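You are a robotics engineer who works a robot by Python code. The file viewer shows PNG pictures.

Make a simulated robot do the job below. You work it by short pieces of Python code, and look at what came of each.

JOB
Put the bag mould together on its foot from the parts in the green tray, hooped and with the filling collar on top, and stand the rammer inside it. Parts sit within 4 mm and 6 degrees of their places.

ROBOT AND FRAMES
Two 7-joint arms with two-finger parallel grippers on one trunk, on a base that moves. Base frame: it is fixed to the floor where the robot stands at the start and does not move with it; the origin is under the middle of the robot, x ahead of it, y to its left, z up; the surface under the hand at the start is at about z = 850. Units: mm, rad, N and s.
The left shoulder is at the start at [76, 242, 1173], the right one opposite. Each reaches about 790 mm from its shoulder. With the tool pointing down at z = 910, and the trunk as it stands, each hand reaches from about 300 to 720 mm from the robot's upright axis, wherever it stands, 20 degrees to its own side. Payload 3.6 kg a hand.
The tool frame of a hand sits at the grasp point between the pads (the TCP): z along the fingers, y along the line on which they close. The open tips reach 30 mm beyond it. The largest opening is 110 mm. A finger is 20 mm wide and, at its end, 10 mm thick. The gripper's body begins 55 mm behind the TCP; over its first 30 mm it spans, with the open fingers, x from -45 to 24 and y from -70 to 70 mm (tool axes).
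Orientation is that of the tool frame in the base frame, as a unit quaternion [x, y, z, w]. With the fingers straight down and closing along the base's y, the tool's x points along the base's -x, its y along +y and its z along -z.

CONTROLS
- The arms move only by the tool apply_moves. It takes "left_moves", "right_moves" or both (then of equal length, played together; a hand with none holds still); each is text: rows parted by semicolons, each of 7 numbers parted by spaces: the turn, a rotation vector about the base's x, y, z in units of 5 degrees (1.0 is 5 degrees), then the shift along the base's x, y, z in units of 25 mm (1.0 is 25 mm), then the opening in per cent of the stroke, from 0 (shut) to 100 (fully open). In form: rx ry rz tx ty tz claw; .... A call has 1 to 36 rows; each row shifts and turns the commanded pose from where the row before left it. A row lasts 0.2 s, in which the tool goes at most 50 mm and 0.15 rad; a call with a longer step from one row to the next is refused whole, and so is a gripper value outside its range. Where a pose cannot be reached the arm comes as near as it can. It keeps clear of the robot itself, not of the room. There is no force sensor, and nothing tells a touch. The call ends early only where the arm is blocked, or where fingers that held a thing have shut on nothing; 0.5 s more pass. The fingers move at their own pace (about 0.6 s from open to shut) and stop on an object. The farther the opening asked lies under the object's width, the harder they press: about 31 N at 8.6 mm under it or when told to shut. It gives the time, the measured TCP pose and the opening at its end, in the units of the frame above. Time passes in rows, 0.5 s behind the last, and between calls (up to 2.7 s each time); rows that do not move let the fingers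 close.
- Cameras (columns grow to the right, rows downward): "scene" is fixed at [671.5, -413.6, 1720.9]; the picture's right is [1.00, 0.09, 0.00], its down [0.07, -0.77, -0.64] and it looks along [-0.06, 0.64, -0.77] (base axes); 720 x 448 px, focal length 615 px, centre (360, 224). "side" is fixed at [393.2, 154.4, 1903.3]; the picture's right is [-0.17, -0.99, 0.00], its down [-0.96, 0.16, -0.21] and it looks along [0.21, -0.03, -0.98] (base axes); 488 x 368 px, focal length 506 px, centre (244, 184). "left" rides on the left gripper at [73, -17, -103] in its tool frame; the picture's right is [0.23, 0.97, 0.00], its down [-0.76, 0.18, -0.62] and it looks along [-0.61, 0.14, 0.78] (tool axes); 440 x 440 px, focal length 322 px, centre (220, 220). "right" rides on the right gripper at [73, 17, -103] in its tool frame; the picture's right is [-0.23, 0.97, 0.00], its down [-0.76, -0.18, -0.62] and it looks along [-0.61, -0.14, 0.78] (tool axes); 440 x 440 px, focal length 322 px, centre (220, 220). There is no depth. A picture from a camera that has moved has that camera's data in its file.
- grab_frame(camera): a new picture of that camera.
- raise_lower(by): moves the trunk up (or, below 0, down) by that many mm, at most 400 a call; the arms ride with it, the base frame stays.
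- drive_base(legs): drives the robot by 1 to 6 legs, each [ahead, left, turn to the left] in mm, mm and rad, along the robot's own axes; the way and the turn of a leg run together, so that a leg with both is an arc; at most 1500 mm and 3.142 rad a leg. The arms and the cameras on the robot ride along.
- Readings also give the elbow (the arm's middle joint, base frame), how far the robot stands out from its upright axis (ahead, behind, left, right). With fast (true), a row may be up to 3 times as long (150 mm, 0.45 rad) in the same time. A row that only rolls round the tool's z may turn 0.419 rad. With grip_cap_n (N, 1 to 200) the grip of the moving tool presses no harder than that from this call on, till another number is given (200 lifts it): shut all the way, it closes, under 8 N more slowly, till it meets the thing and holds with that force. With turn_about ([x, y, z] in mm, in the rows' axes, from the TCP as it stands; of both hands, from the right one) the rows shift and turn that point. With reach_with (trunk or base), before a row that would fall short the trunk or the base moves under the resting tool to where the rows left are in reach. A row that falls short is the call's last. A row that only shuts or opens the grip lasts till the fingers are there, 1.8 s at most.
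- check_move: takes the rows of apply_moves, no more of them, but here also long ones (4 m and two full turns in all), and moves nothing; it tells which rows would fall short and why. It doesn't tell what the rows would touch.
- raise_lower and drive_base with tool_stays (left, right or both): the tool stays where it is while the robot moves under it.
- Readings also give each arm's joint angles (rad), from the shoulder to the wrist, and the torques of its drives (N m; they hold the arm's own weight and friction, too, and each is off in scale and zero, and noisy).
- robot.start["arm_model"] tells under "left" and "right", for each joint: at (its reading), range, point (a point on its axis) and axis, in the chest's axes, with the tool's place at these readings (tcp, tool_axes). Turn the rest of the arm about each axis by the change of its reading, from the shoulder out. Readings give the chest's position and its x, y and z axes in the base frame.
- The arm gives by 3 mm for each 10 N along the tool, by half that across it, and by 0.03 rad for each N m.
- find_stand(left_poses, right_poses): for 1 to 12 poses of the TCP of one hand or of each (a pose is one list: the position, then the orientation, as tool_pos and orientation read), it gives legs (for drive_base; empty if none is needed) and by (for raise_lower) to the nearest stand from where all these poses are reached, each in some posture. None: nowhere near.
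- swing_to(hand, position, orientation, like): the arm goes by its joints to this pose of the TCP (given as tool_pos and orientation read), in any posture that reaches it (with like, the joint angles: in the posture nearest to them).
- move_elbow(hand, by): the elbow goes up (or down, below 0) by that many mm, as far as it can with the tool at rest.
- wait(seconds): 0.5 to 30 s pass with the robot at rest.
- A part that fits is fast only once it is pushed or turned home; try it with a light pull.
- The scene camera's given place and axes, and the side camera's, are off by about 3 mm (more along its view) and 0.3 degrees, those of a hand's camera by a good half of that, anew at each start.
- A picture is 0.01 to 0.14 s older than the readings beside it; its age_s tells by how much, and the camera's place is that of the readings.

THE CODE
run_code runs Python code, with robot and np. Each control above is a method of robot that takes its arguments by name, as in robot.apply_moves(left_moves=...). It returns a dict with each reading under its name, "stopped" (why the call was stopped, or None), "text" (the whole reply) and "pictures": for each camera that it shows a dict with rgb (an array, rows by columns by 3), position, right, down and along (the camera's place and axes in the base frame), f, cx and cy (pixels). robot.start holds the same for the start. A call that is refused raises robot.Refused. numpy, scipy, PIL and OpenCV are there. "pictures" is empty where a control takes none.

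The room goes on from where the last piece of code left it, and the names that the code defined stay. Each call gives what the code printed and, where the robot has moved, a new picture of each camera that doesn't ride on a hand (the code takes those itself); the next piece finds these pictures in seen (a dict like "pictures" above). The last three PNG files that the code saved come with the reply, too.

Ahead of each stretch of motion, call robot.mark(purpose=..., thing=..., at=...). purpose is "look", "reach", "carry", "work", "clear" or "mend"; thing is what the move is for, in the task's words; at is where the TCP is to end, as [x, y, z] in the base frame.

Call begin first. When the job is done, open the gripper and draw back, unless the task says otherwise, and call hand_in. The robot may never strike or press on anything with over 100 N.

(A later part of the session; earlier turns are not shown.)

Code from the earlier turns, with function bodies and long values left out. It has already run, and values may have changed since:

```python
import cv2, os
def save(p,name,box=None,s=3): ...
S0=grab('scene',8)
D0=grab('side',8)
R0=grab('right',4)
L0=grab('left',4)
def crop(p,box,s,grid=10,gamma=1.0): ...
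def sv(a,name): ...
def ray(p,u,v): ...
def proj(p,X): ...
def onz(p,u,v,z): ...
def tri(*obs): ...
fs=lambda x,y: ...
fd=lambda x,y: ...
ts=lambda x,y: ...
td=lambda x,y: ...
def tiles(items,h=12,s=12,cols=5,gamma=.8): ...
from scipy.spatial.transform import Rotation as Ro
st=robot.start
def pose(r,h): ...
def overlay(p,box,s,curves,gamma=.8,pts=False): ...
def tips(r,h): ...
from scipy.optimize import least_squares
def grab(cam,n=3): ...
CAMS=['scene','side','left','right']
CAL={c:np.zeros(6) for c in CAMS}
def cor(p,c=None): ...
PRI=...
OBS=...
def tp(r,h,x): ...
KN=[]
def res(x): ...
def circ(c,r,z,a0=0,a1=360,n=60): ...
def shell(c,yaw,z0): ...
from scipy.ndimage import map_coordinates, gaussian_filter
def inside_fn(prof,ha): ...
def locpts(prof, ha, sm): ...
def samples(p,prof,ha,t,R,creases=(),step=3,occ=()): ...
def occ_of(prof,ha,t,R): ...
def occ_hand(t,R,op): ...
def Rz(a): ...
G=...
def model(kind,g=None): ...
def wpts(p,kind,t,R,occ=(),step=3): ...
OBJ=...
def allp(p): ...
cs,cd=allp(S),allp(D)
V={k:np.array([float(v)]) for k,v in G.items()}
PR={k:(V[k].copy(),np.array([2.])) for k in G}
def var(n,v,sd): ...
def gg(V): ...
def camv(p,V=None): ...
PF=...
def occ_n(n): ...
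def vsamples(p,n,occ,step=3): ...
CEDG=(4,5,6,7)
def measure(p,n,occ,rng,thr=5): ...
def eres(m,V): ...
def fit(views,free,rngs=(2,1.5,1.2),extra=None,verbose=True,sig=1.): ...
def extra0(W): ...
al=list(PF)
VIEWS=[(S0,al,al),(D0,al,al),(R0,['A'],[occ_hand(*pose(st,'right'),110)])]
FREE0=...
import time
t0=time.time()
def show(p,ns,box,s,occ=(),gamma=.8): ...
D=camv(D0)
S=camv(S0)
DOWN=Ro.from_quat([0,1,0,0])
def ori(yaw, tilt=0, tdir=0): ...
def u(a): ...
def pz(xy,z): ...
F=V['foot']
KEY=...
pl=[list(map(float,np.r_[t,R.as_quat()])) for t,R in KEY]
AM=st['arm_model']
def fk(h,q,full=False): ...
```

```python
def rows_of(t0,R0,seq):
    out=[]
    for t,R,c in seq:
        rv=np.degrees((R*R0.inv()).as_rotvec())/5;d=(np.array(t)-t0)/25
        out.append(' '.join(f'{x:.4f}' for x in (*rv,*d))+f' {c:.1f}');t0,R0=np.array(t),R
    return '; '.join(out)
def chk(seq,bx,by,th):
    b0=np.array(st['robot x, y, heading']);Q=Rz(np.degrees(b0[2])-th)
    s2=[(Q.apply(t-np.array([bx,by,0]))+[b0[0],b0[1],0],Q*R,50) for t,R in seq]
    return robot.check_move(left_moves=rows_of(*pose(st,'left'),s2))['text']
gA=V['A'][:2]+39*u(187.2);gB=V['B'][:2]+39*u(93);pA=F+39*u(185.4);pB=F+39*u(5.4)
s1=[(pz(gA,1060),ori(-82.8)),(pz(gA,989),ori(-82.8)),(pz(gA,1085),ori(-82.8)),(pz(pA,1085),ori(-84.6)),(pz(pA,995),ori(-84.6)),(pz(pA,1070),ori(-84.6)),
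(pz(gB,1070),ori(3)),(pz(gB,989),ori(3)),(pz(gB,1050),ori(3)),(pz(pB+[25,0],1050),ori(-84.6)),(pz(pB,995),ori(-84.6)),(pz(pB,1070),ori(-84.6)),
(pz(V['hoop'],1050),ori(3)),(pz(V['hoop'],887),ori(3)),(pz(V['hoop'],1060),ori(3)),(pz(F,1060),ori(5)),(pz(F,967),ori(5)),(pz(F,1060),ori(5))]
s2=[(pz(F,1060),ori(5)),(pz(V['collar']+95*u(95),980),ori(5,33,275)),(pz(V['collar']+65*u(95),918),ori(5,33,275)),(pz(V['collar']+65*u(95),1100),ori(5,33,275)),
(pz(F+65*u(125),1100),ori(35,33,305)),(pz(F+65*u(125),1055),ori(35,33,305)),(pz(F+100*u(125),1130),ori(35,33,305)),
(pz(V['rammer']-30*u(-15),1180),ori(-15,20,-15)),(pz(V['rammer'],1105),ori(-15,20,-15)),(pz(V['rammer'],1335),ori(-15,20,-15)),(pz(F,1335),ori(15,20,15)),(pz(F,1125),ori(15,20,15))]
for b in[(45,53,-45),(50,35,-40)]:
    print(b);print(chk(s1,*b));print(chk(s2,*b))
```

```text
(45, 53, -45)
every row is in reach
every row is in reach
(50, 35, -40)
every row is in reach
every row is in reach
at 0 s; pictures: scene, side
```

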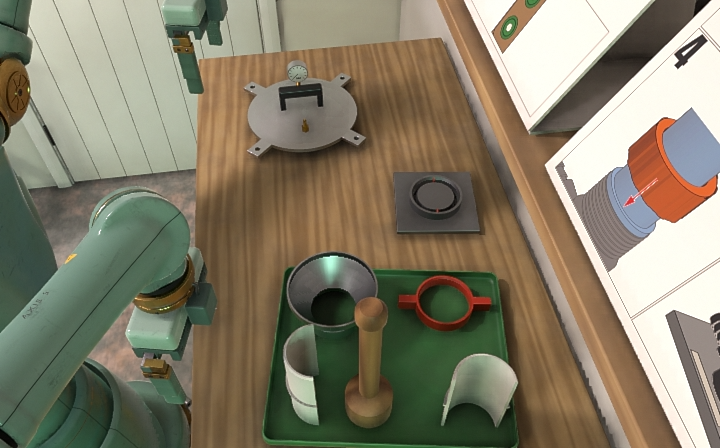

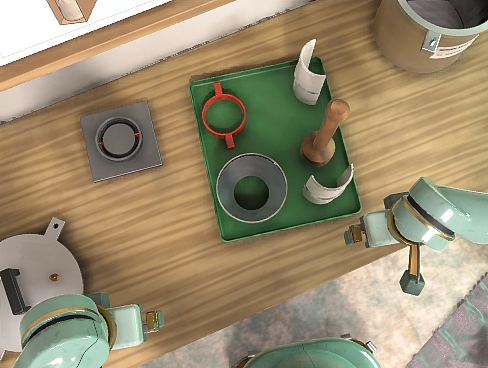

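```python
robot.mark(purpose='reach',thing='first half of the bag mould',at=[548,28,1185])
r=robot.drive_base(legs=[[27.6,57.6,float(np.radians(-44))]]);print(r['text'])
L1=grab('left');r1=r
sv(show(L1,al,(0,0,440,440),2.5,al+[occ_hand(*pose(r,'left'),110)]),'a.png')
```

```text
time_s: 2.5
left_tool_pos: [551.2, 28.1, 1185.3]
left_orientation: [0.371, 0.929, 0.0, -0.001]
left_opening: 110.1
left_joint angles: [0.047, 2.208, 0.447, 2.005, 2.861, -1.873, 1.206]
left_joint torques: [7.9, 6.69, 6.04, -3.54, -0.1, 0.15, 0.03]
left_elbow: [472.7, 305.6, 1363.4]
right_tool_pos: [305.3, -330.9, 1100.8]
right_orientation: [0.371, 0.929, 0.0, -0.001]
right_opening: 110.3
right_joint angles: [2.183, 0.476, -1.747, 1.815, -1.749, 1.836, -2.429]
right_joint torques: [14.45, -0.41, 6.07, -1.13, 0.02, -0.11, 0.19]
right_elbow: [45.5, -451.8, 1296.9]
trunk travel left (down, up): [-289.0, 474.0]
robot x, y, heading: [45.2, 40.3, -0.764]
stands out: [504.0, 321.0, 564.0, 422.0]
chest position: [88.0, 1.8, 1175.5]
chest axes: [[0.7147, -0.6814, -0.1576], [0.69, 0.7238, -0.0002], [0.1142, -0.1086, 0.9875]]
at 3 s; pictures: scene, side, a.png
```

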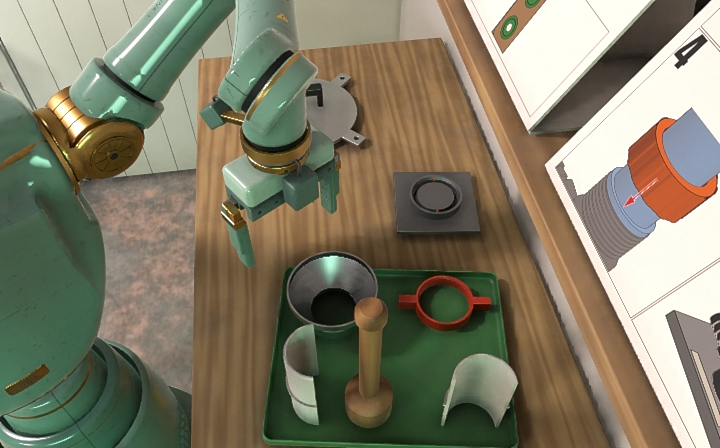

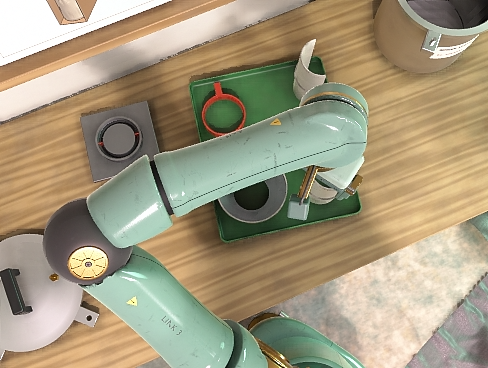

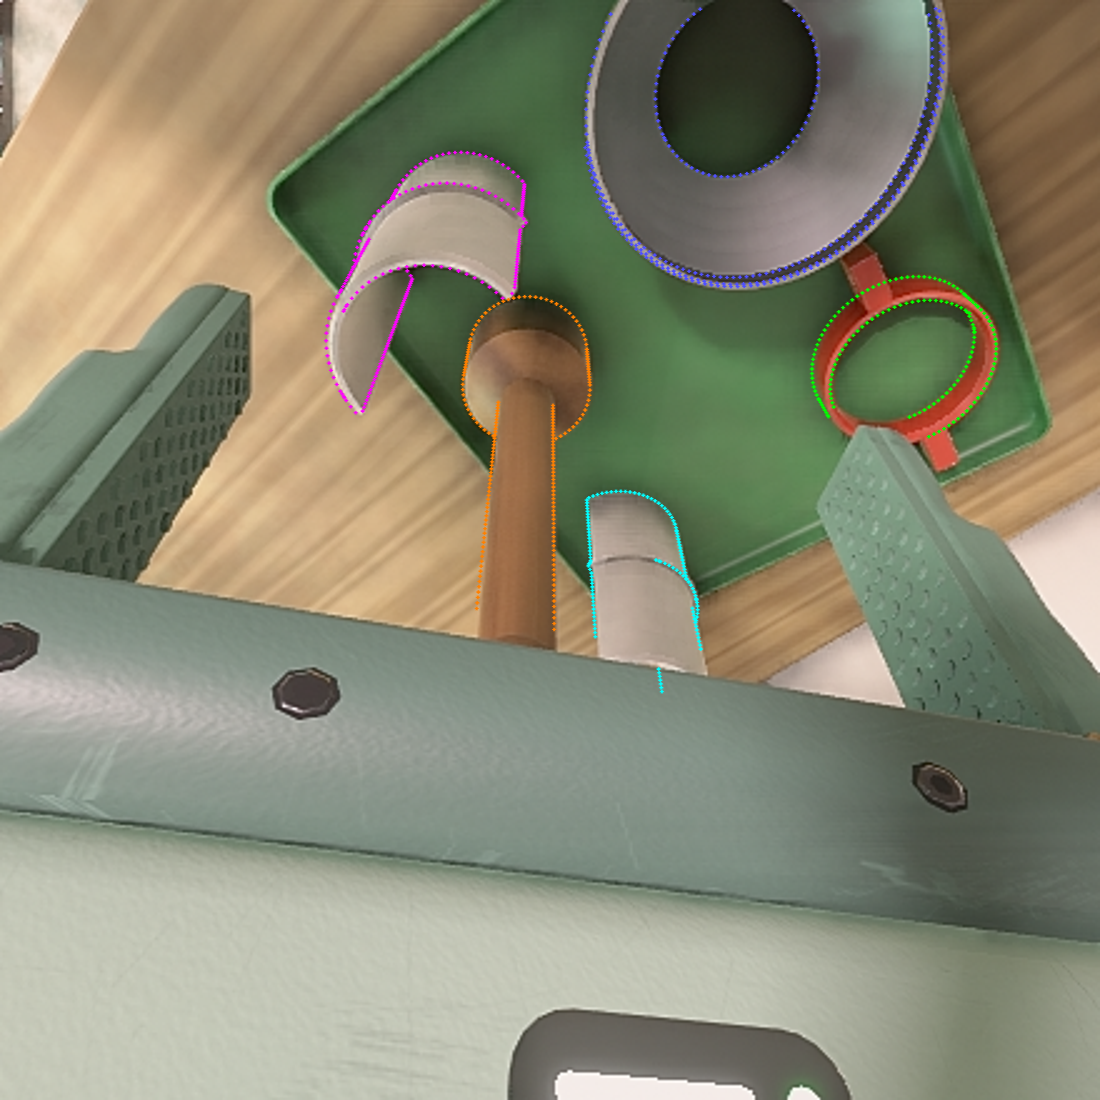

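```python
def camv(p,W=None):
    W=W or V;c=W['cam_'+p['name']]
    if 'id' in p: c=c+W[p['id']]
    return cor(p,c)
PIDS=[]
def tag(p,n,s=.4,a=.1):
    p['id']='d_'+n;var(p['id'],np.zeros(6),np.array([s,s,s,a,a,a]));PIDS.append(p['id']);return p
tag(L0,'L0',1.5,.15);tag(R0,'R0',1.5,.15);tag(L1,'L1')
V['c_t'][0]=3;PR['c_t']=(np.array([3.]),np.array([.1]));V['c_ro'][0]=71.5
VIEWS.append((L1,['A','B','hoop','collar','rammer'],al+[occ_hand(*pose(r1,'left'),110)]))
fit(VIEWS,FREE0+PIDS,extra=extra0,rngs=(1.3,1.))
sv(show(L1,al,(225,0,425,195),6,al),'a.png')
sv(overlay(camv(L1),(0,90,440,320),3.5,tips(r1,'left')),'b.png')
from scipy.ndimage import gaussian_filter1d
from scipy.spatial.transform import Slerp
def plan(t0,R0,c0,wps,v=200,acc=450,w=.6,blend=25,vend=None):
    # wps: (pos,R,claw%) ; smooth path, sampled each 0.2 s
    Pn=np.array([t0]+[x[0] for x in wps],float);Rs=Ro.concatenate([R0]+[x[1] for x in wps]);Cs=[c0]+[x[2] for x in wps]
    L=[max(np.linalg.norm(Pn[i+1]-Pn[i]),(Rs[i+1]*Rs[i].inv()).magnitude()*v/w,1e-3) for i in range(len(wps))]
    s=np.r_[0,np.cumsum(L)];sl=Slerp(s,Rs)
    lin=lambda x:np.array([np.interp(x,s,Pn[:,k]) for k in range(3)])
    bl=np.ones(len(s))*blend if np.isscalar(blend) else np.r_[0,blend,0]
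    def pos(x):
        for i in range(1,len(s)-1):
            b=min(bl[i],L[i-1]*(.5 if i>1 else .95),L[i]*(.5 if i<len(s)-2 else .95))
            if abs(x-s[i])<b:
                k=(x-s[i]+b)/(2*b);return (1-k)**2*lin(s[i]-b)+2*k*(1-k)*Pn[i]+k*k*lin(s[i]+b)
        return lin(x)
    xs=np.linspace(0,s[-1],600);xm=(xs[1:]+xs[:-1])/2
    vv=np.minimum(v,np.minimum(np.sqrt(2*acc*xm),np.sqrt(2*acc*.6*(s[-1]-xm))))
    if vend: vv=np.minimum(vv,np.sqrt(vend[0]**2+2*acc*.6*np.clip(s[-1]-xm-vend[1],0,None)))
    T=np.r_[0,np.cumsum(np.diff(xs)/vv)];n=max(1,int(np.ceil(T[-1]/.2)))
    X=np.clip(np.interp(np.arange(1,n+1)/n*T[-1],T,xs),0,s[-1])
    return [(pos(x),sl(x),float(np.interp(x,s,Cs))) for x in X]
CUR={'t':pose(r1,'left')[0],'R':pose(r1,'left')[1],'c':100.}
def play(seq,**kw):
    global r
    assert len(seq)<=36,len(seq)
    r=robot.apply_moves(left_moves=rows_of(CUR['t'],CUR['R'],seq),**kw)
    t,R=pose(r,'left')
    print(len(seq),'rows; stopped:',r['stopped'],'| tcp',t,'err',t-seq[-1][0],np.degrees((R*seq[-1][1].inv()).as_rotvec()),'open',r['left_opening'],'t',r['time_s'])
    print('  q',r['left_joint angles'],'tau',r['left_joint torques'],'elbow',r['left_elbow'],'chest',r['chest position'])
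    if r['stopped']: CUR.update(t=t,R=R,c=seq[-1][2]);print(r['text'])
    else: CUR.update(t=np.array(seq[-1][0]),R=seq[-1][1],c=seq[-1][2])
    return r
def pl_(wps,**kw): return plan(CUR['t'],CUR['R'],CUR['c'],wps,**kw)
def ck(seq): print(len(seq),robot.check_move(left_moves=rows_of(CUR['t'],CUR['R'],seq))['text'])
gA=V['A'][:2]+39*u(V['A'][2]);RA=ori(V['A'][2]-270)
seq=pl_([(pz(gA,1075),RA,27),(pz(gA,989),RA,22)],blend=35)
for x in seq: print(x[0],x[2])
ck(seq)
```

```text
cam_scene [-0.09  1.23 -0.94 -0.05  0.12  0.09]±[1.18 1.22 1.56 0.07 0.07 0.08]; cam_side [ 0.76  0.97  1.43 -0.11 -0.04 -0.05]±[1.32 1.46 1.59 0.09 0.08 0.09]; cam_left [-1.39  0.15  1.04  0.04 -0.03  0.19]±[0.73 0.91 0.79 0.1  0.1  0.1 ]; cam_right [ 1.62 -0.33  1.51  0.02  0.01 -0.07]±[1.25 1.23 1.63 0.14 0.15 0.16]; zt [855.2]±[1.05]; zf [860.79]±[1.27]; A [580.73 -39.99 187.26]±[0.64 0.64 0.19]; B [799.73 -65.7   92.88]±[0.92 0.84 0.28]; foot [746.26 362.55]±[0.91 1.06]; hoop [761.8  134.94]±[0.84 0.83]; collar [584.7  106.17]±[0.6  0.66]; rammer [653.   -46.05]±[0.7  0.69]; fplate [ 5.42 74.25]±[0.2  0.26]; p_h1 [390.13 465.43 866.18]±[0.94 1.32 1.6 ]; p_h2 [584.84 514.55 866.17]±[0.99 1.4  1.59]; p_h3 [535.78 709.33 866.17]±[1.24 2.11 1.61]; p_k1 [742.16 401.84 876.01]±[1.08 1.46 1.89]; p_k2 [749.22 323.43 878.14]±[1.04 1.32 1.81]; ri [36.92]±[0.15]; ro [41.06]±[0.15]; H [148.85]±[0.58]; ha [87.31]±[0.3]; zb [73.52]±[0.6]; rb [44.43]±[0.2]; ch [4.]±[0.64]; f_ro [48.68]±[0.19]; f_ri [44.37]±[0.2]; f_h [18.59]±[0.55]; f_rd [34.26]±[0.21]; f_hd [13.33]±[0.63]; h_ri [42.03]±[0.24]; h_ro [46.63]±[0.2]; h_h [21.15]±[0.69]; c_ro [70.34]±[0.2]; c_h [75.19]±[0.59]; c_lip [9.74]±[0.4]; c_rt [36.34]±[0.16]; c_zt [20.14]±[0.67]; c_t [2.92]±[0.08]; r_r [33.84]±[0.16]; r_h [43.82]±[0.86]; r_h2 [57.]±[2.];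 r_rs [14.]±[0.09]; r_k0 [238.2]±[1.77]; r_rk [19.85]±[0.32]; r_k1 [255.09]±[1.23]; r_H [272.69]±[1.73]; r_rt [14.05]±[0.86]; d_L0 [ 0.29  0.1   0.27 -0.    0.01  0.05]±[1.17 1.16 1.16 0.12 0.12 0.11]; d_R0 [ 1.42 -0.29  0.54  0.02  0.   -0.06]±[1.22 1.2  1.34 0.13 0.13 0.14]; d_L1 [-0.11  0.    0.01  0.01 -0.02  0.05]±[0.38 0.39 0.39 0.08 0.08 0.08]
[('scene', 'A', 229, 0.13), ('scene', 'B', 235, 0.1), ('scene', 'foot', 260, 0.1), ('scene', 'hoop', 188, 0.27), ('scene', 'collar', 346, 0.21), ('scene', 'rammer', 245, 0.17), ('side', 'A', 223, 0.11), ('side', 'B', 225, 0.12), ('side', 'foot', 264, 0.1), ('side', 'hoop', 203, 0.29), ('side', 'collar', 411, 0.14), ('side', 'rammer', 252, 0.12), ('right', 'A', 169, 0.13), ('left', 'A', 228, 0.14), ('left', 'B', 123, 0.19), ('left', 'hoop', 156, 0.31), ('left', 'collar', 325, 0.2), ('left', 'rammer', 196, 0.19)]
[ 550.81   24.98 1180.58] 96.87817501129645
[ 549.74   16.47 1167.73] 88.37433153866131
[ 548.2     4.21 1149.21] 76.11261282255906
[ 546.65   -8.19 1130.48] 63.71968875153642
[ 545.09  -20.59 1111.76] 51.326764680513946
[ 543.54  -32.98 1093.03] 38.93384060949181
[ 542.36  -42.34 1069.41] 26.916613265553515
[ 542.04  -44.92 1037.54] 24.821937024823068
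[ 542.04  -44.92 1011.26] 23.293952754174256
[542.04 -44.92 995.09] 22.35431255530214
[542.04 -44.92 989.  ] 22.0
11 every row is in reach
at 3 s; pictures: scene, side, a.png, b.png
```

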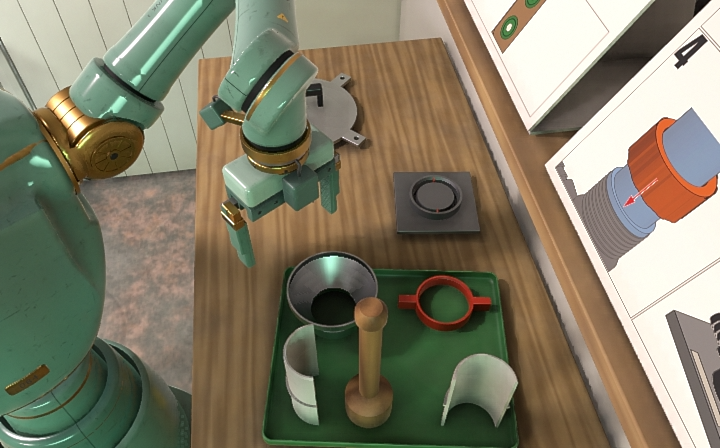

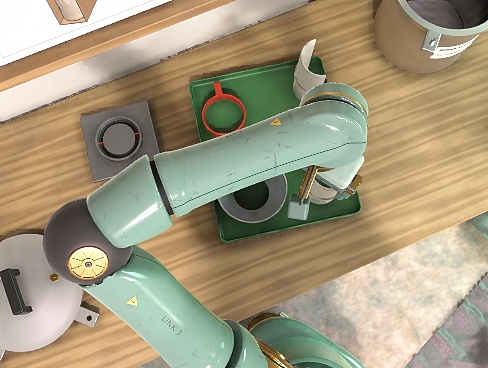

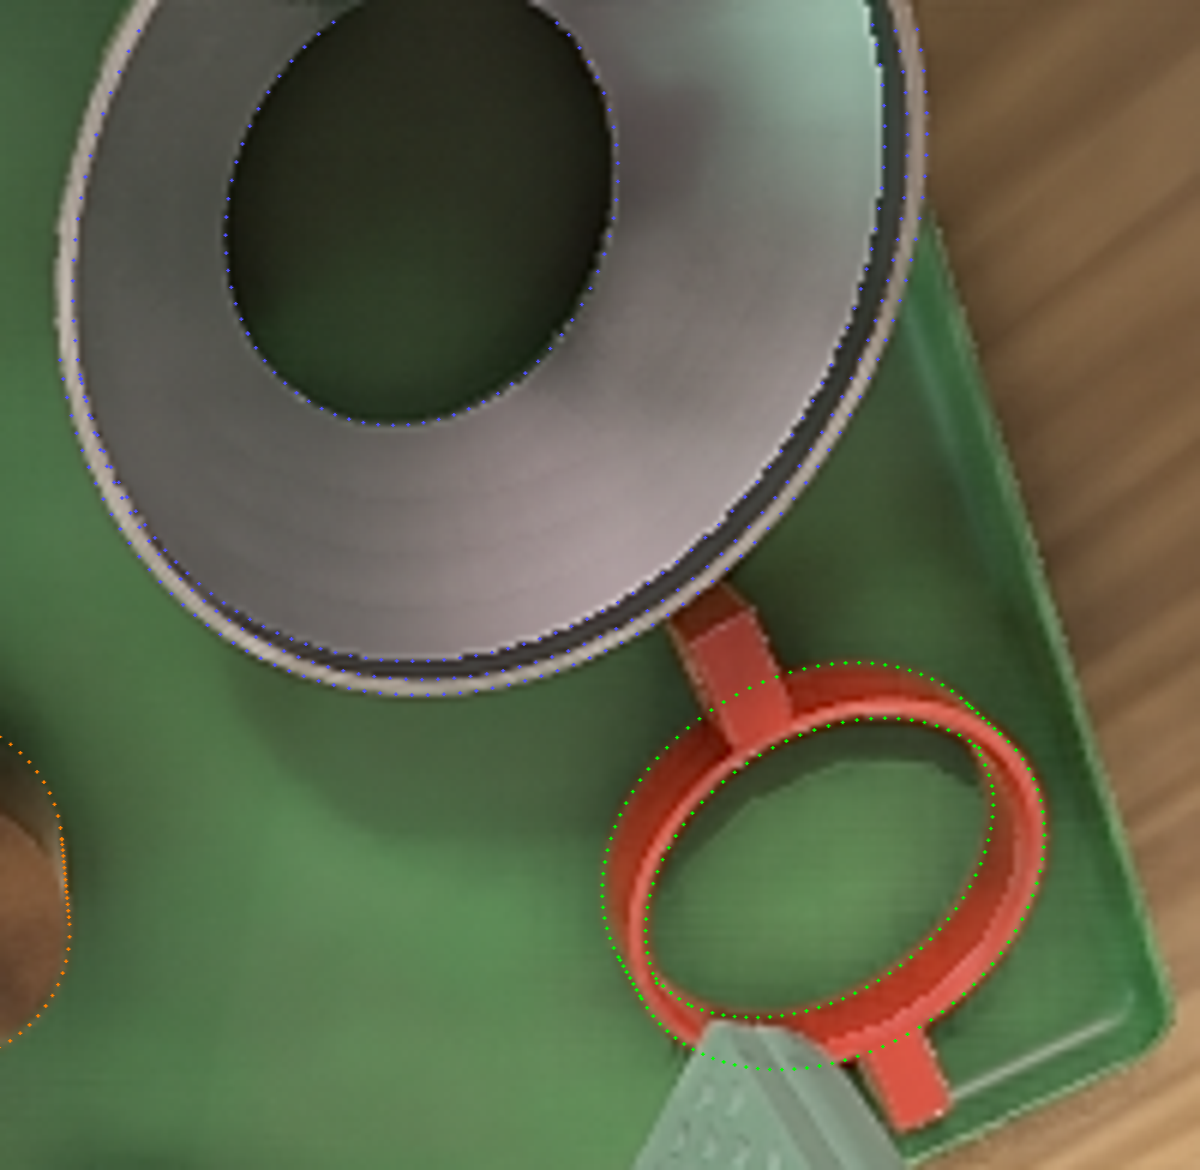

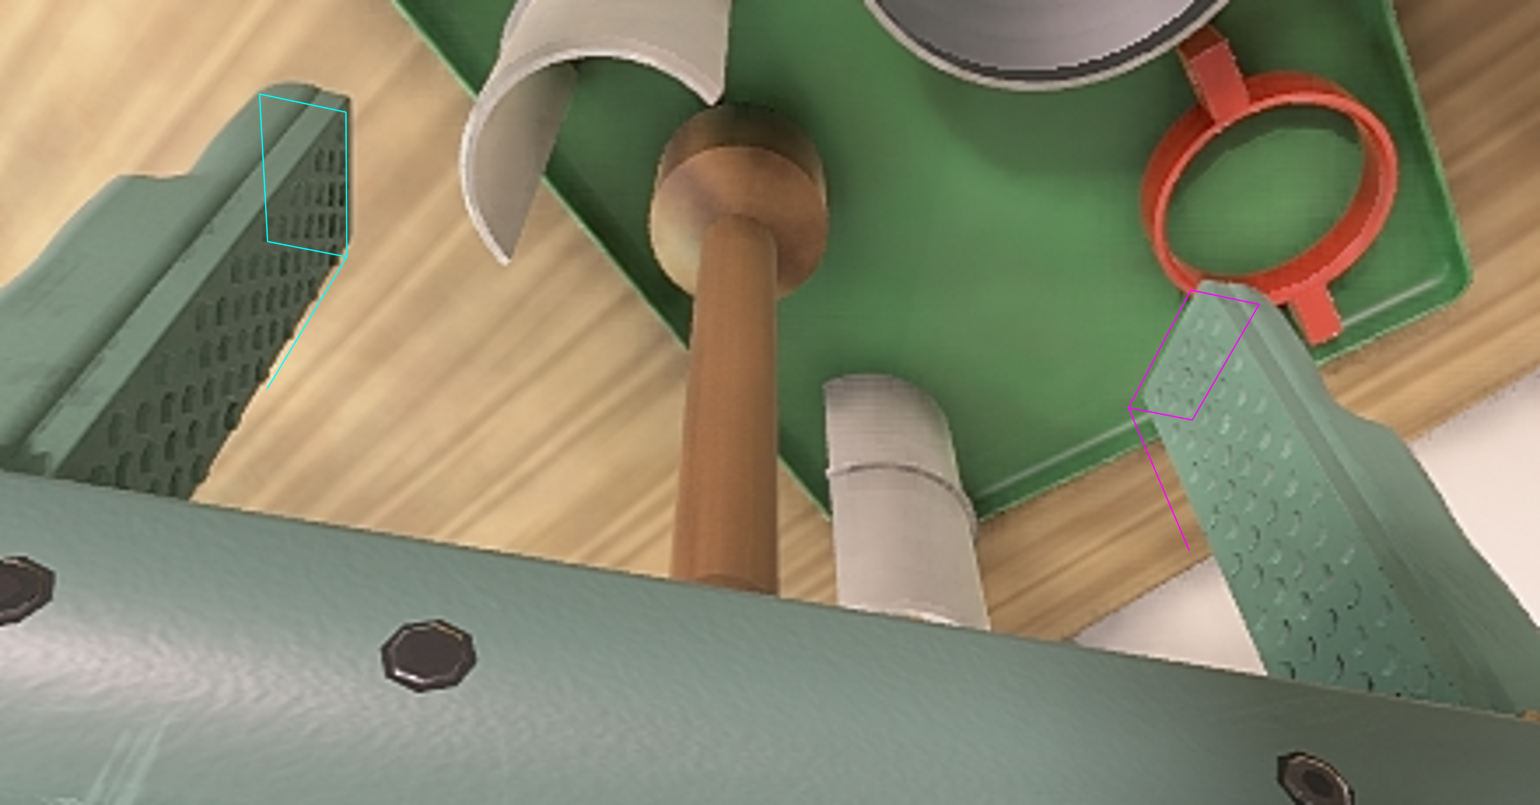

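```python
var('pad',[10,30,55.05],np.array([1,1,.5]))
FC=[((1,-1),(349,97)),((-1,-1),(350,243)),((1,1),(1204,282)),((-1,1),(1143,397))]
def extra1(W):
    e=[extra0(W)]
    for p,rr in((L0,st),(L1,r1)):
        q=cor(p,W['cam_left'])
        for (sx,sy),(x,y) in FC: e.append((proj(q,tp(rr,'left',[sx*W['pad'][0],sy*W['pad'][2],W['pad'][1]]))[0]-[x/3.5,90+y/3.5])/1.5)
    return np.concatenate(e)
fit(VIEWS,FREE0+PIDS+['pad'],extra=extra1,rngs=(1.,),verbose=False)
for k in('cam_left','pad','A','B','foot','zt','zf','H'): print(k,V[k])
gA=V['A'][:2]+38.3*u(V['A'][2]);RA=ori(V['A'][2]-270)
robot.mark(purpose='reach',thing='first half of the bag mould',at=pz(gA,989).tolist())
play(pl_([(pz(gA,1075),RA,25),(pz(gA,989),RA,22)],blend=35))
L2=tag(grab('left'),'L2');r2=r;S2=grab('scene')
sv(show(L2,al,(0,0,440,440),2.5,al+[occ_hand(*pose(r,'left'),24)]),'a.png')
sv(overlay(camv(S2),(220,230,400,440),5,tips(r,'left')),'b.png')
```

```text
cam_left [-1.77  1.23  1.49  0.06 -0.04  0.21]
pad [ 9.89 30.01 55.7 ]
A [581.06 -40.43 187.25]
B [799.97 -66.16  92.89]
foot [746.54 361.97]
zt [855.59]
zf [861.18]
H [148.79]
11 rows; stopped: None | tcp [541.3 -44.2 988.9] err [-1.77  1.06 -0.1 ] [ 0.    0.   -0.03] open 24.1 t 5.2
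  q [-0.693, 2.206, 0.702, 2.122, 2.192, -1.367, 0.658] tau [11.66, 3.09, 6.77, -1.17, -0.02, 0.05, 0.02] elbow [554.5, 225.0, 1288.4] chest [88.1, 1.5, 1176.0]
at 5 s; pictures: scene, side, a.png, b.png
```

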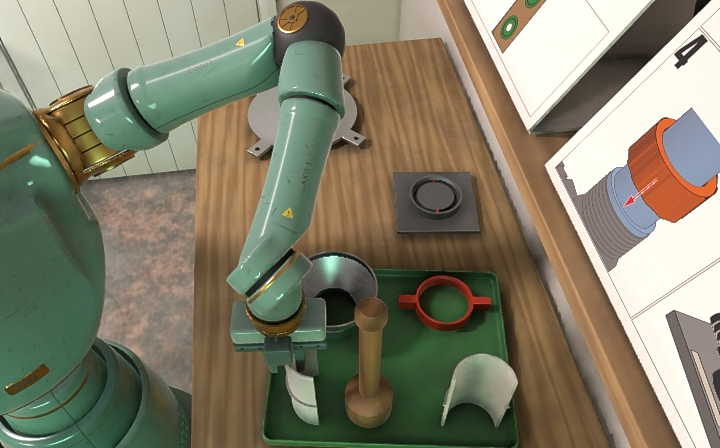

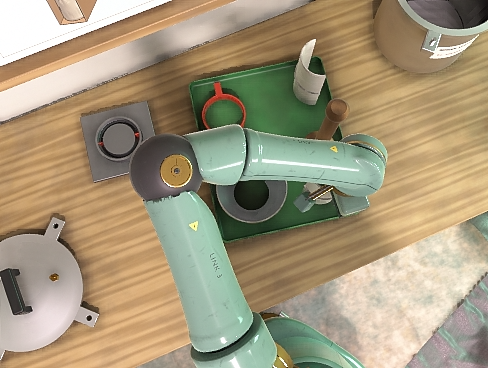

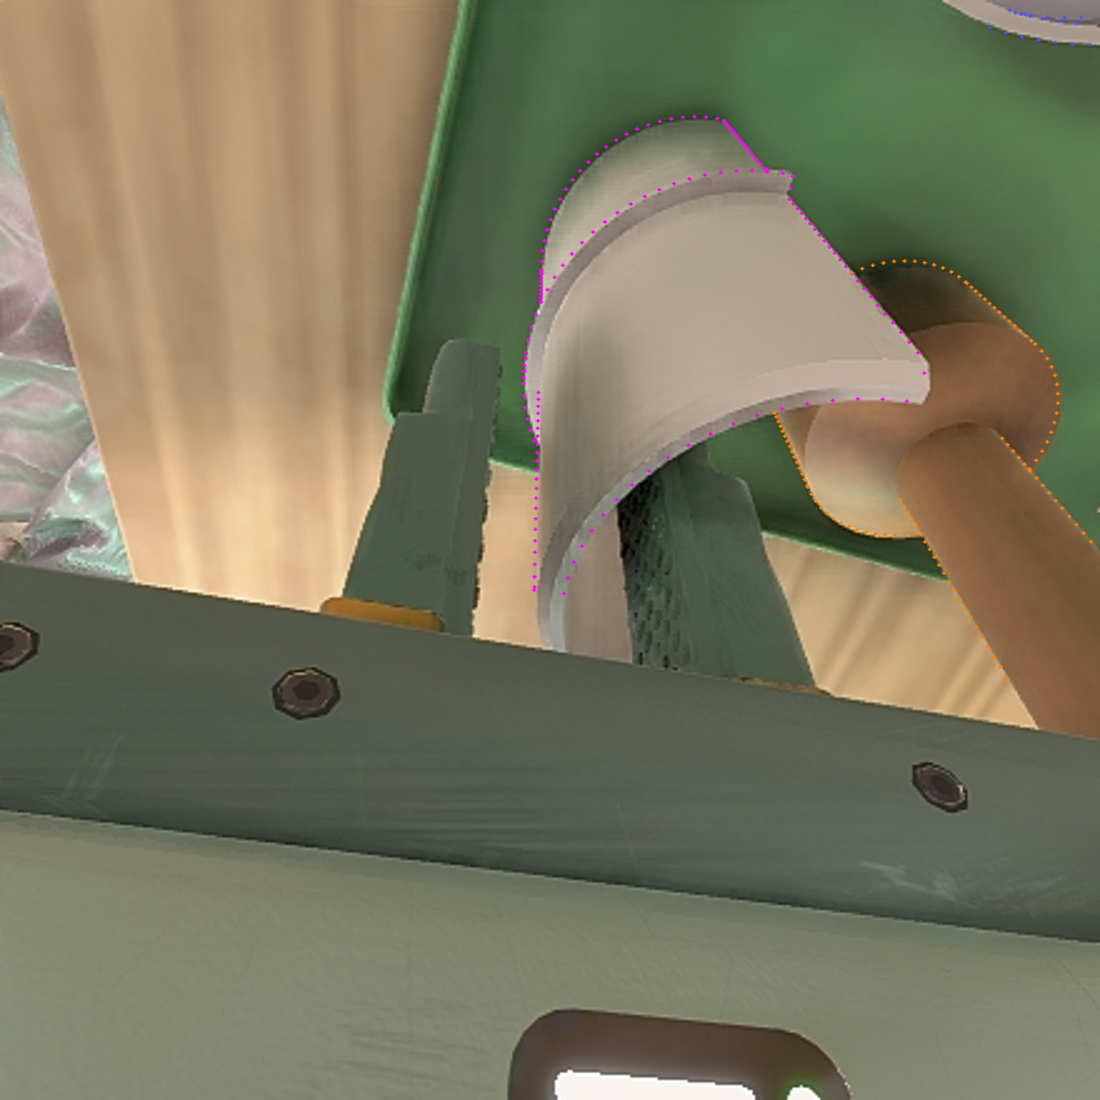

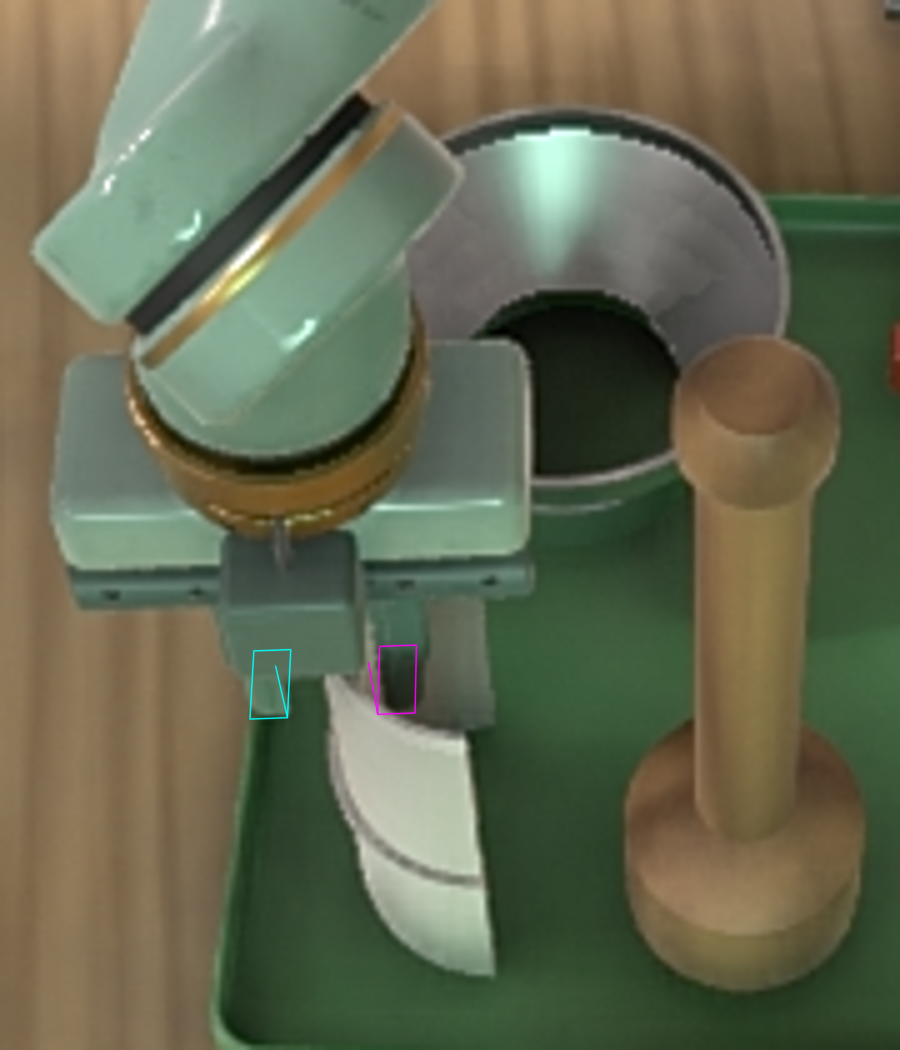

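```python
VIEWS.append((L2,['A','rammer'],al+[occ_hand(*pose(r2,'left'),24)]))
fit(VIEWS,FREE0+PIDS+['pad'],extra=extra1,rngs=(1.2,1.),verbose=False)
for k in('cam_left','A','B','foot','zt','zf','H','ri','ro','d_L2'): print(k,V[k])
def sync(): CUR['t']=pose(r,'left')[0]
sync()
gA=V['A'][:2]+38.3*u(V['A'][2])
robot.mark(purpose='reach',thing='first half of the bag mould',at=pz(gA,989).tolist())
play([(pz(gA,989),RA,16),(pz(gA,989),RA,11),(pz(gA,989),RA,0)])
L3=tag(grab('left'),'L3');r3=r;S3=grab('scene')
def free_obj(n,kind,t,R,sd=(5,5,5,4,4,6)):
    var(n,np.zeros(6),np.array(sd,float));t=np.array(t,float)
    PF[n]=(kind,lambda V:(t+V[n][:3],Ro.from_rotvec(np.radians(V[n][3:]))*R))
def rep(n):
    t,R=PF[n][1](V);x=R.apply([1,0,0]);z=R.apply([0,0,1])
    print(n,'at',t,'lean(x,y) deg',np.degrees(z[:2]),'yaw',round(np.degrees(np.arctan2(x[1],x[0]))%360,2));return t,R
free_obj('A3','shell',*PF['A'][1](V))
oh=occ_hand(*pose(r,'left'),5)
fit([(L3,['A3'],[oh]),(S3,['A3'],[oh])],['A3']);rep('A3')
sv(show(L3,['A3'],(100,0,440,300),3.5,[oh]),'a.png')
```

```text
cam_left [-1.74  1.36  1.64  0.11 -0.06  0.19]
A [581.25 -40.45 187.23]
B [800.14 -66.11  92.93]
foot [746.59 361.93]
zt [855.83]
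zf [861.34]
H [148.53]
ri [36.91]
ro [41.02]
d_L2 [-0.14 -0.06  0.06  0.08 -0.04 -0.02]
3 rows; stopped: None | tcp [543.8 -44.9 989.3] err [0.54 0.37 0.3 ] [ 0.16  0.01 -0.03] open 4.6 t 6.7
  q [-0.693, 2.21, 0.703, 2.114, 2.199, -1.368, 0.651] tau [11.7, 3.11, 6.58, -1.43, 0.05, -0.01, 0.0] elbow [552.5, 220.9, 1290.4] chest [88.1, 1.5, 1175.9]
A3 [ 2.42 -0.08  1.1  -0.42 -0.72  0.56]±[0.16 0.16 0.64 0.08 0.11 0.3 ]
[('left', 'A3', 111, 0.17), ('scene', 'A3', 124, 0.45)]
A3 at [583.67 -40.54 856.93] lean(x,y) deg [-0.72  0.41] yaw 187.79
at 7 s; pictures: scene, side, a.png
```

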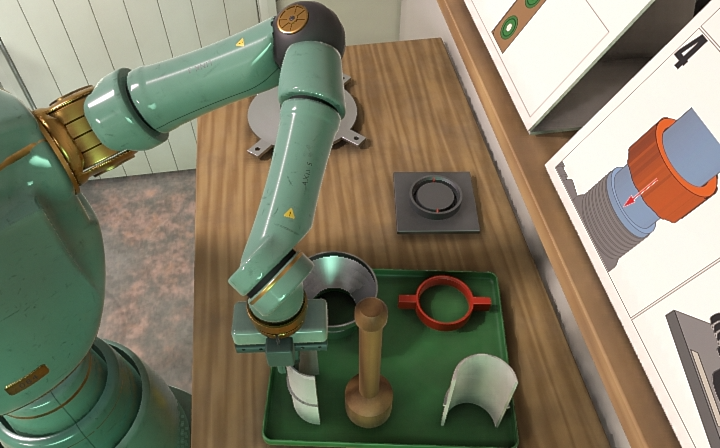

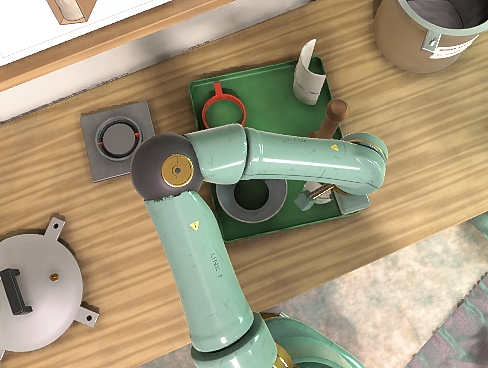

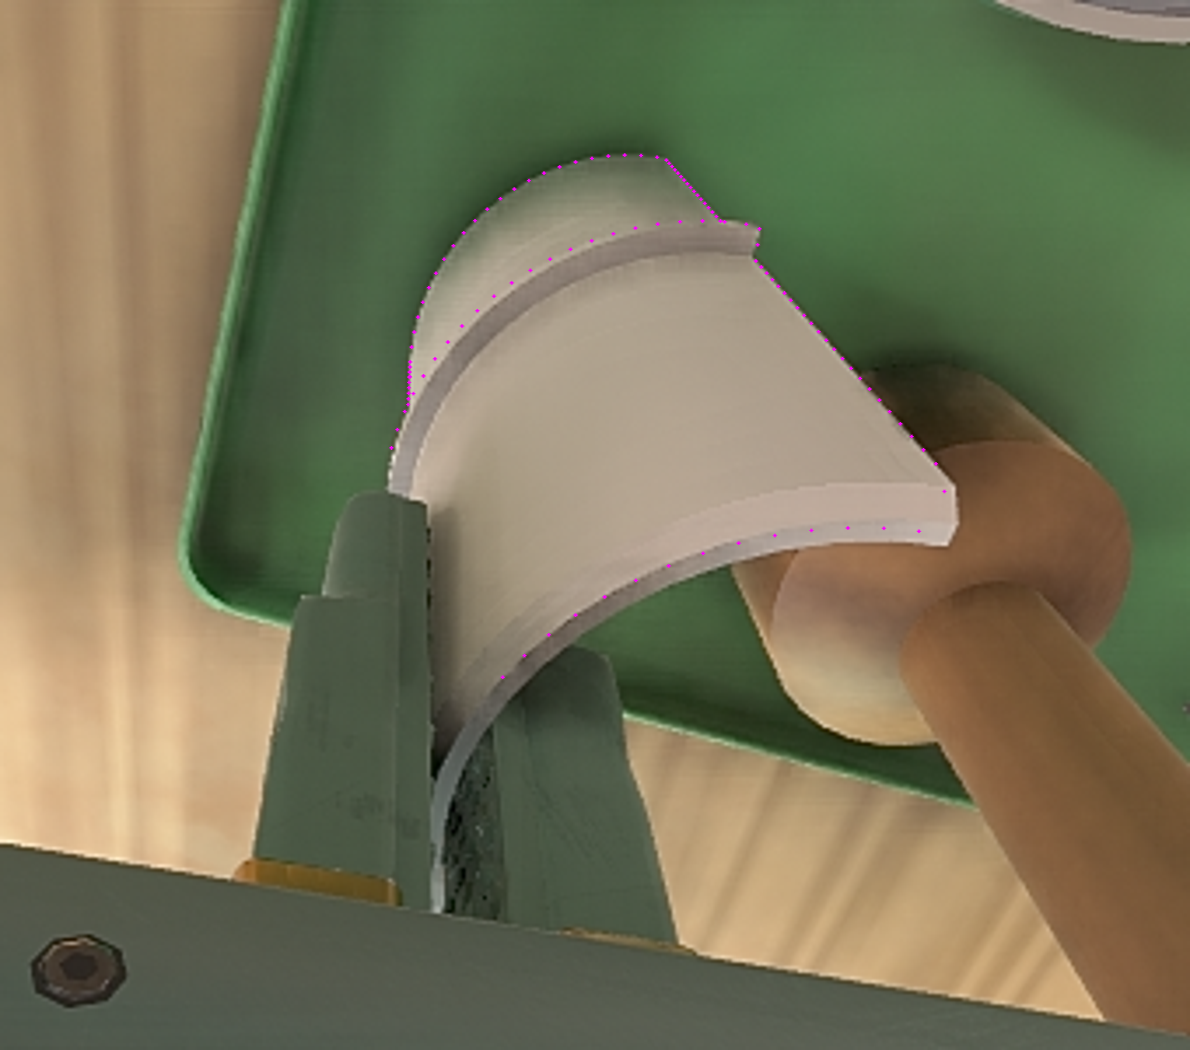

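```python
_model=model
def model(kind,g=None):
    prof,ha,cr=_model(kind,g)
    return prof,ha,cr
_vs=vsamples
def vsamples(p,n,occ,step=3):
    kind,f=PF[n];t,R=f(V);q=camv(p);prof,ha,cr=model(kind,gg(V))
    if kind=='shell' and p['name']=='left' and np.linalg.norm(q['position']-t)<330: cr=(5,6,7)
    sm=samples(q,prof,ha,t,R,cr,step,[occ_n(o) if isinstance(o,str) else o for o in occ if o!=n])
    if kind=='foot': sm=sm[np.isin(sm[:,0],cr)&(sm[:,3]==0)]
    if kind=='collar': sm=sm[np.isin(sm[:,0],CEDG)]
    return sm,q,prof,ha,t,R
F=V['foot'].copy();YF=V['fplate'][0]
pA=F+39*u(180+YF);RpA=ori(YF-90)
robot.mark(purpose='carry',thing='first half of the bag mould',at=pz(pA,995).tolist())
seq=pl_([(pz(gA,1092),RA,0),(pz(gA+.72*(pA-gA),1088),RpA,0),(pz(pA,1045),RpA,0),(pz(pA,1023),RpA,0)],blend=[35,60,20],v=200)
play(seq)
L4=tag(grab('left'),'L4');r4=r;S4=grab('scene');D4=grab('side')
def carried(n_old,r_old,r_new):
    t,R=PF[n_old][1](V);a,A=pose(r_old,'left');b,B=pose(r_new,'left');Q=B*A.inv();return b+Q.apply(t-a),Q*R
free_obj('A4','shell',*carried('A',r3,r4))
oh=occ_hand(*pose(r,'left'),5)
fit([(L4,['A4'],[oh]),(S4,['A4'],[oh])],['A4'],rngs=(2,1.5,1,1));rep('A4')
sv(show(L4,['A4','foot'],(100,0,440,300),3.5,[oh,'A4']),'a.png')
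sv(np.hstack([show(S4,['A4','foot'],(385,110,490,245),7,[oh,'A4']),show(D4,['A4','foot'],(70,70,175,205),7,[oh,'A4'])]),'b.png')
```

```text
17 rows; stopped: None | tcp [ 709.6  356.8 1022.8] err [ 1.84 -1.43 -0.2 ] [-0.25  0.07  0.24] open 4.6 t 10.6
  q [-0.682, 1.244, 1.271, 1.48, 2.309, -2.524, -0.141] tau [3.42, 10.37, 7.28, 2.43, -0.11, 0.15, 0.0] elbow [442.8, 418.0, 1116.6] chest [88.3, 1.8, 1175.5]
A4 [ 1.36 -0.29  2.37 -0.17 -0.86 -0.21]±[0.16 0.17 0.48 0.08 0.1  0.34]
[('left', 'A4', 140, 0.28), ('scene', 'A4', 125, 0.31)]
A4 at [748.38 358.99 891.64] lean(x,y) deg [-0.79  0.58] yaw 185.47
at 11 s; pictures: scene, side, a.png, b.png
```

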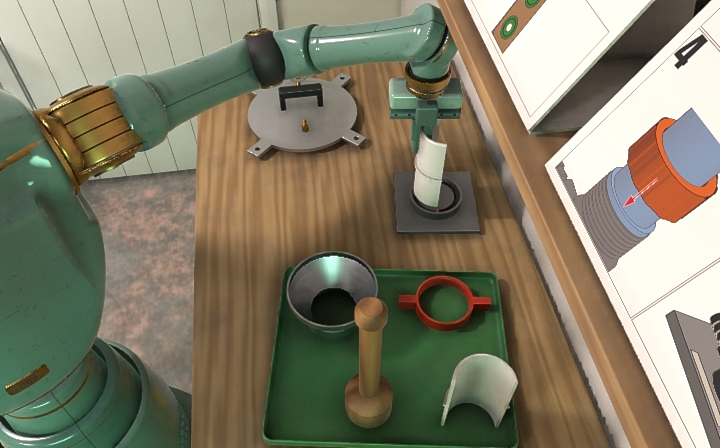

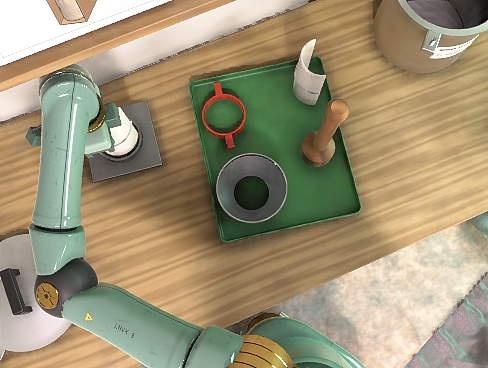

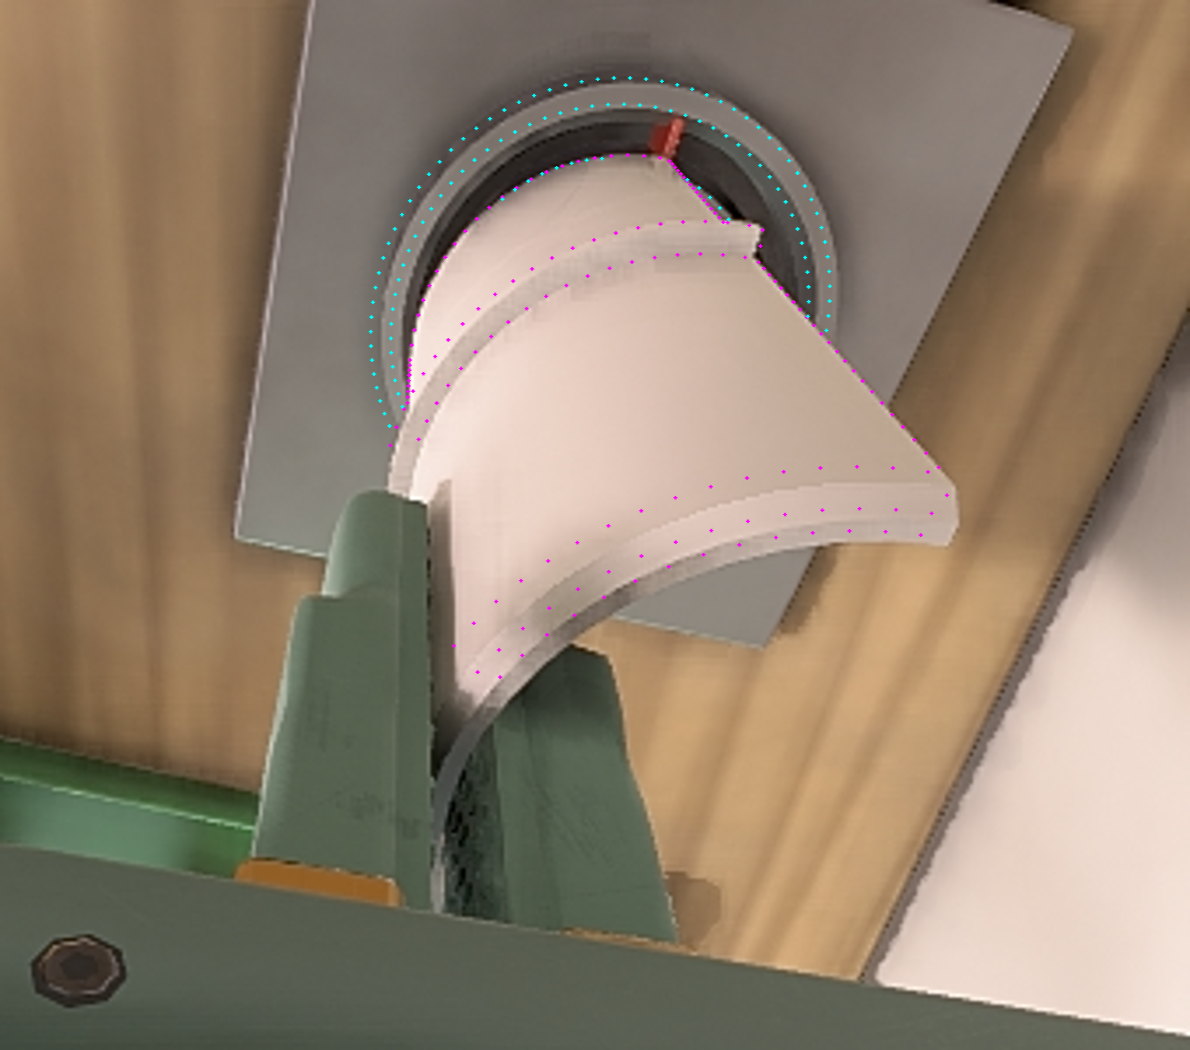

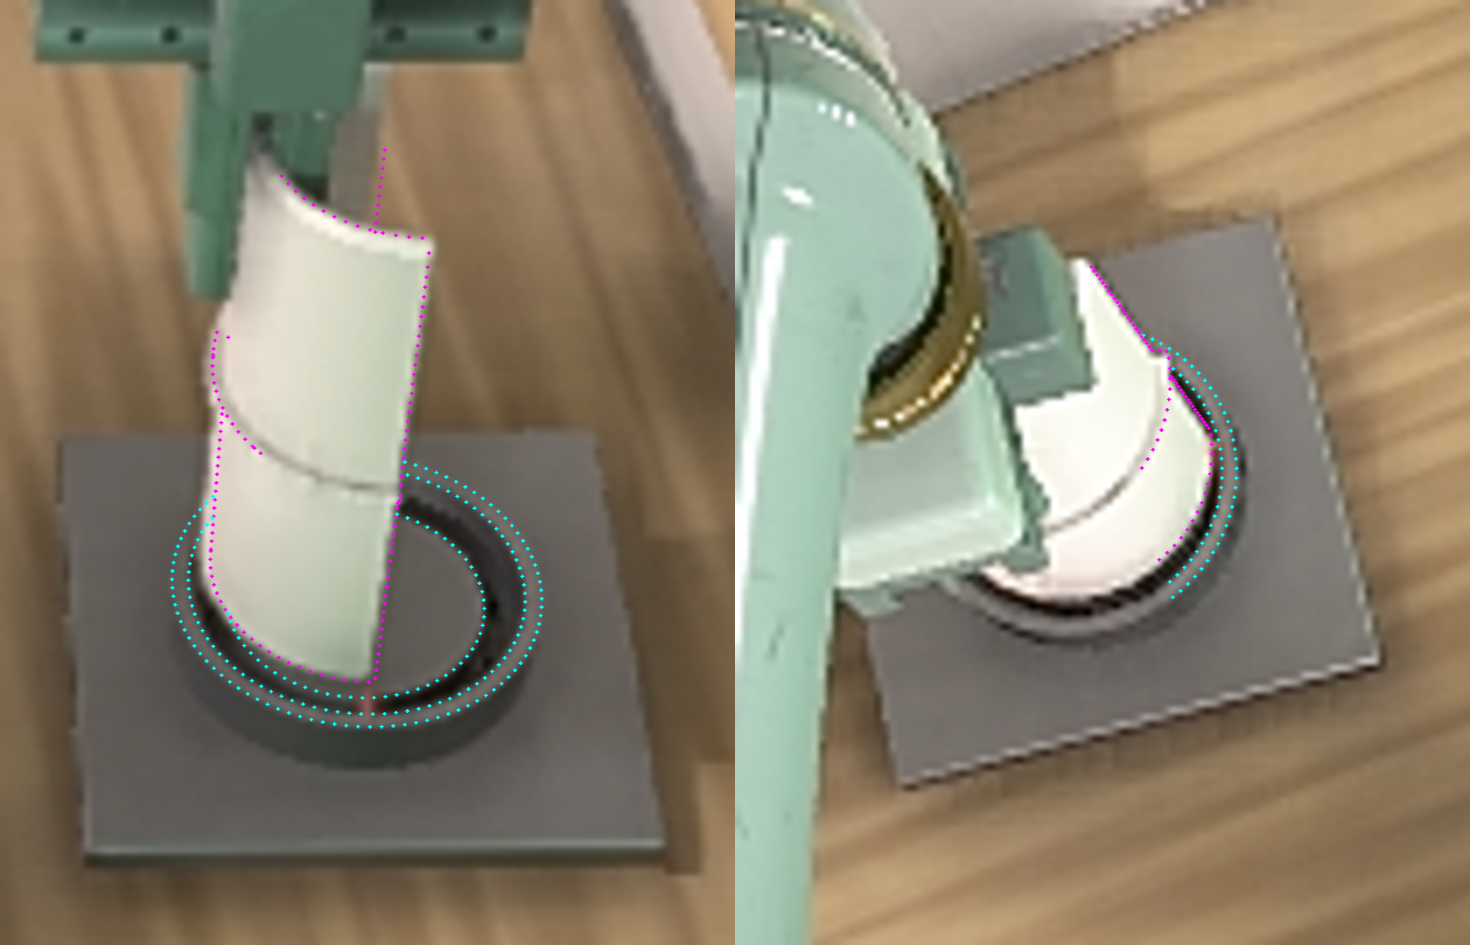

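```python
def camM(p):
    M=np.stack([p['right'],p['down'],p['along']],1);return Ro.from_matrix(M)
a,A=pose(st,'left');CT=A.inv().apply(L0['position']-a);CR=A.inv()*camM(L0);print(CT,CR.as_matrix().T)
def toolof(p):
    R=camM(p)*CR.inv();return p['position']-R.apply(CT),R
for p,rr in((L1,r1),(L2,r2),(L3,r3),(L4,r4)):
    t,R=toolof(p);a,A=pose(rr,'left');print(t-a,np.degrees((R*A.inv()).as_rotvec()))
print(robot.grab_frame(camera='left').keys())
for k in('d_L1','d_L2','d_L3','d_L4'): PR[k]=(np.zeros(6),np.array([.6,.6,.6,.15,.15,.15]))
V['A4'][:]=[0,0,1,0,0,0]
fit([(L4,['foot'],[oh,'A4'])],['d_L4'],rngs=(2,1.5,1))
V['A4'][:3]=camv(L4)['position']-cor(L4,V['cam_left'])['position']
v4=[(L4,['A4','foot'],[oh,'A4']),(S4,['A4'],[oh]),(D4,['A4'],[oh])]
fit(v4,['A4','d_L4'],rngs=(2.5,1.5,1,1));rep('A4');rep('foot')
sv(show(L4,['A4','foot'],(100,0,440,300),3.5,[oh,'A4']),'a.png')
sv(np.hstack([show(S4,['A4','foot'],(385,110,490,245),7,[oh,'A4']),show(D4,['A4','foot'],(70,70,175,205),7,[oh,'A4'])]),'b.png')
```

```text
[  72.67  -17.41 -103.5 ] [[ 0.23  0.97  0.  ]
 [-0.76  0.18 -0.62]
 [-0.61  0.14  0.78]]
[ 0.79  1.54 -1.22] [ 0.02 -0.04  0.06]
[2.18 1.43 0.53] [ 0.06 -0.01  0.05]
[ 2.5   0.38 -0.03] [-0.13 -0.02  0.07]
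[ 1.62 -0.33  0.49] [ 0.06  0.02 -0.03]
dict_keys(['stopped', 'text', 'taken', 'pictures'])
d_L4 [-0.97 -0.16 -0.46  0.09 -0.22 -0.09]±[0.45 0.47 0.48 0.1  0.11 0.14]
[('left', 'foot', 112, 0.11)]
A4 [-0.92  0.15  2.98  0.03 -0.04  0.73]±[0.16 0.18 0.45 0.11 0.13 0.31]; d_L4 [-1.12 -0.35 -0.51  0.06 -0.21 -0.04]±[0.4  0.44 0.43 0.1  0.1  0.13]
[('left', 'A4', 159, 0.22), ('left', 'foot', 114, 0.12), ('scene', 'A4', 130, 0.15), ('side', 'A4', 68, 0.17)]
A4 at [746.09 359.44 892.25] lean(x,y) deg [0.02 0.38] yaw 186.41
foot at [746.59 361.93 861.34] lean(x,y) deg [0. 0.] yaw 0.0
at 11 s; pictures: a.png, b.png
```

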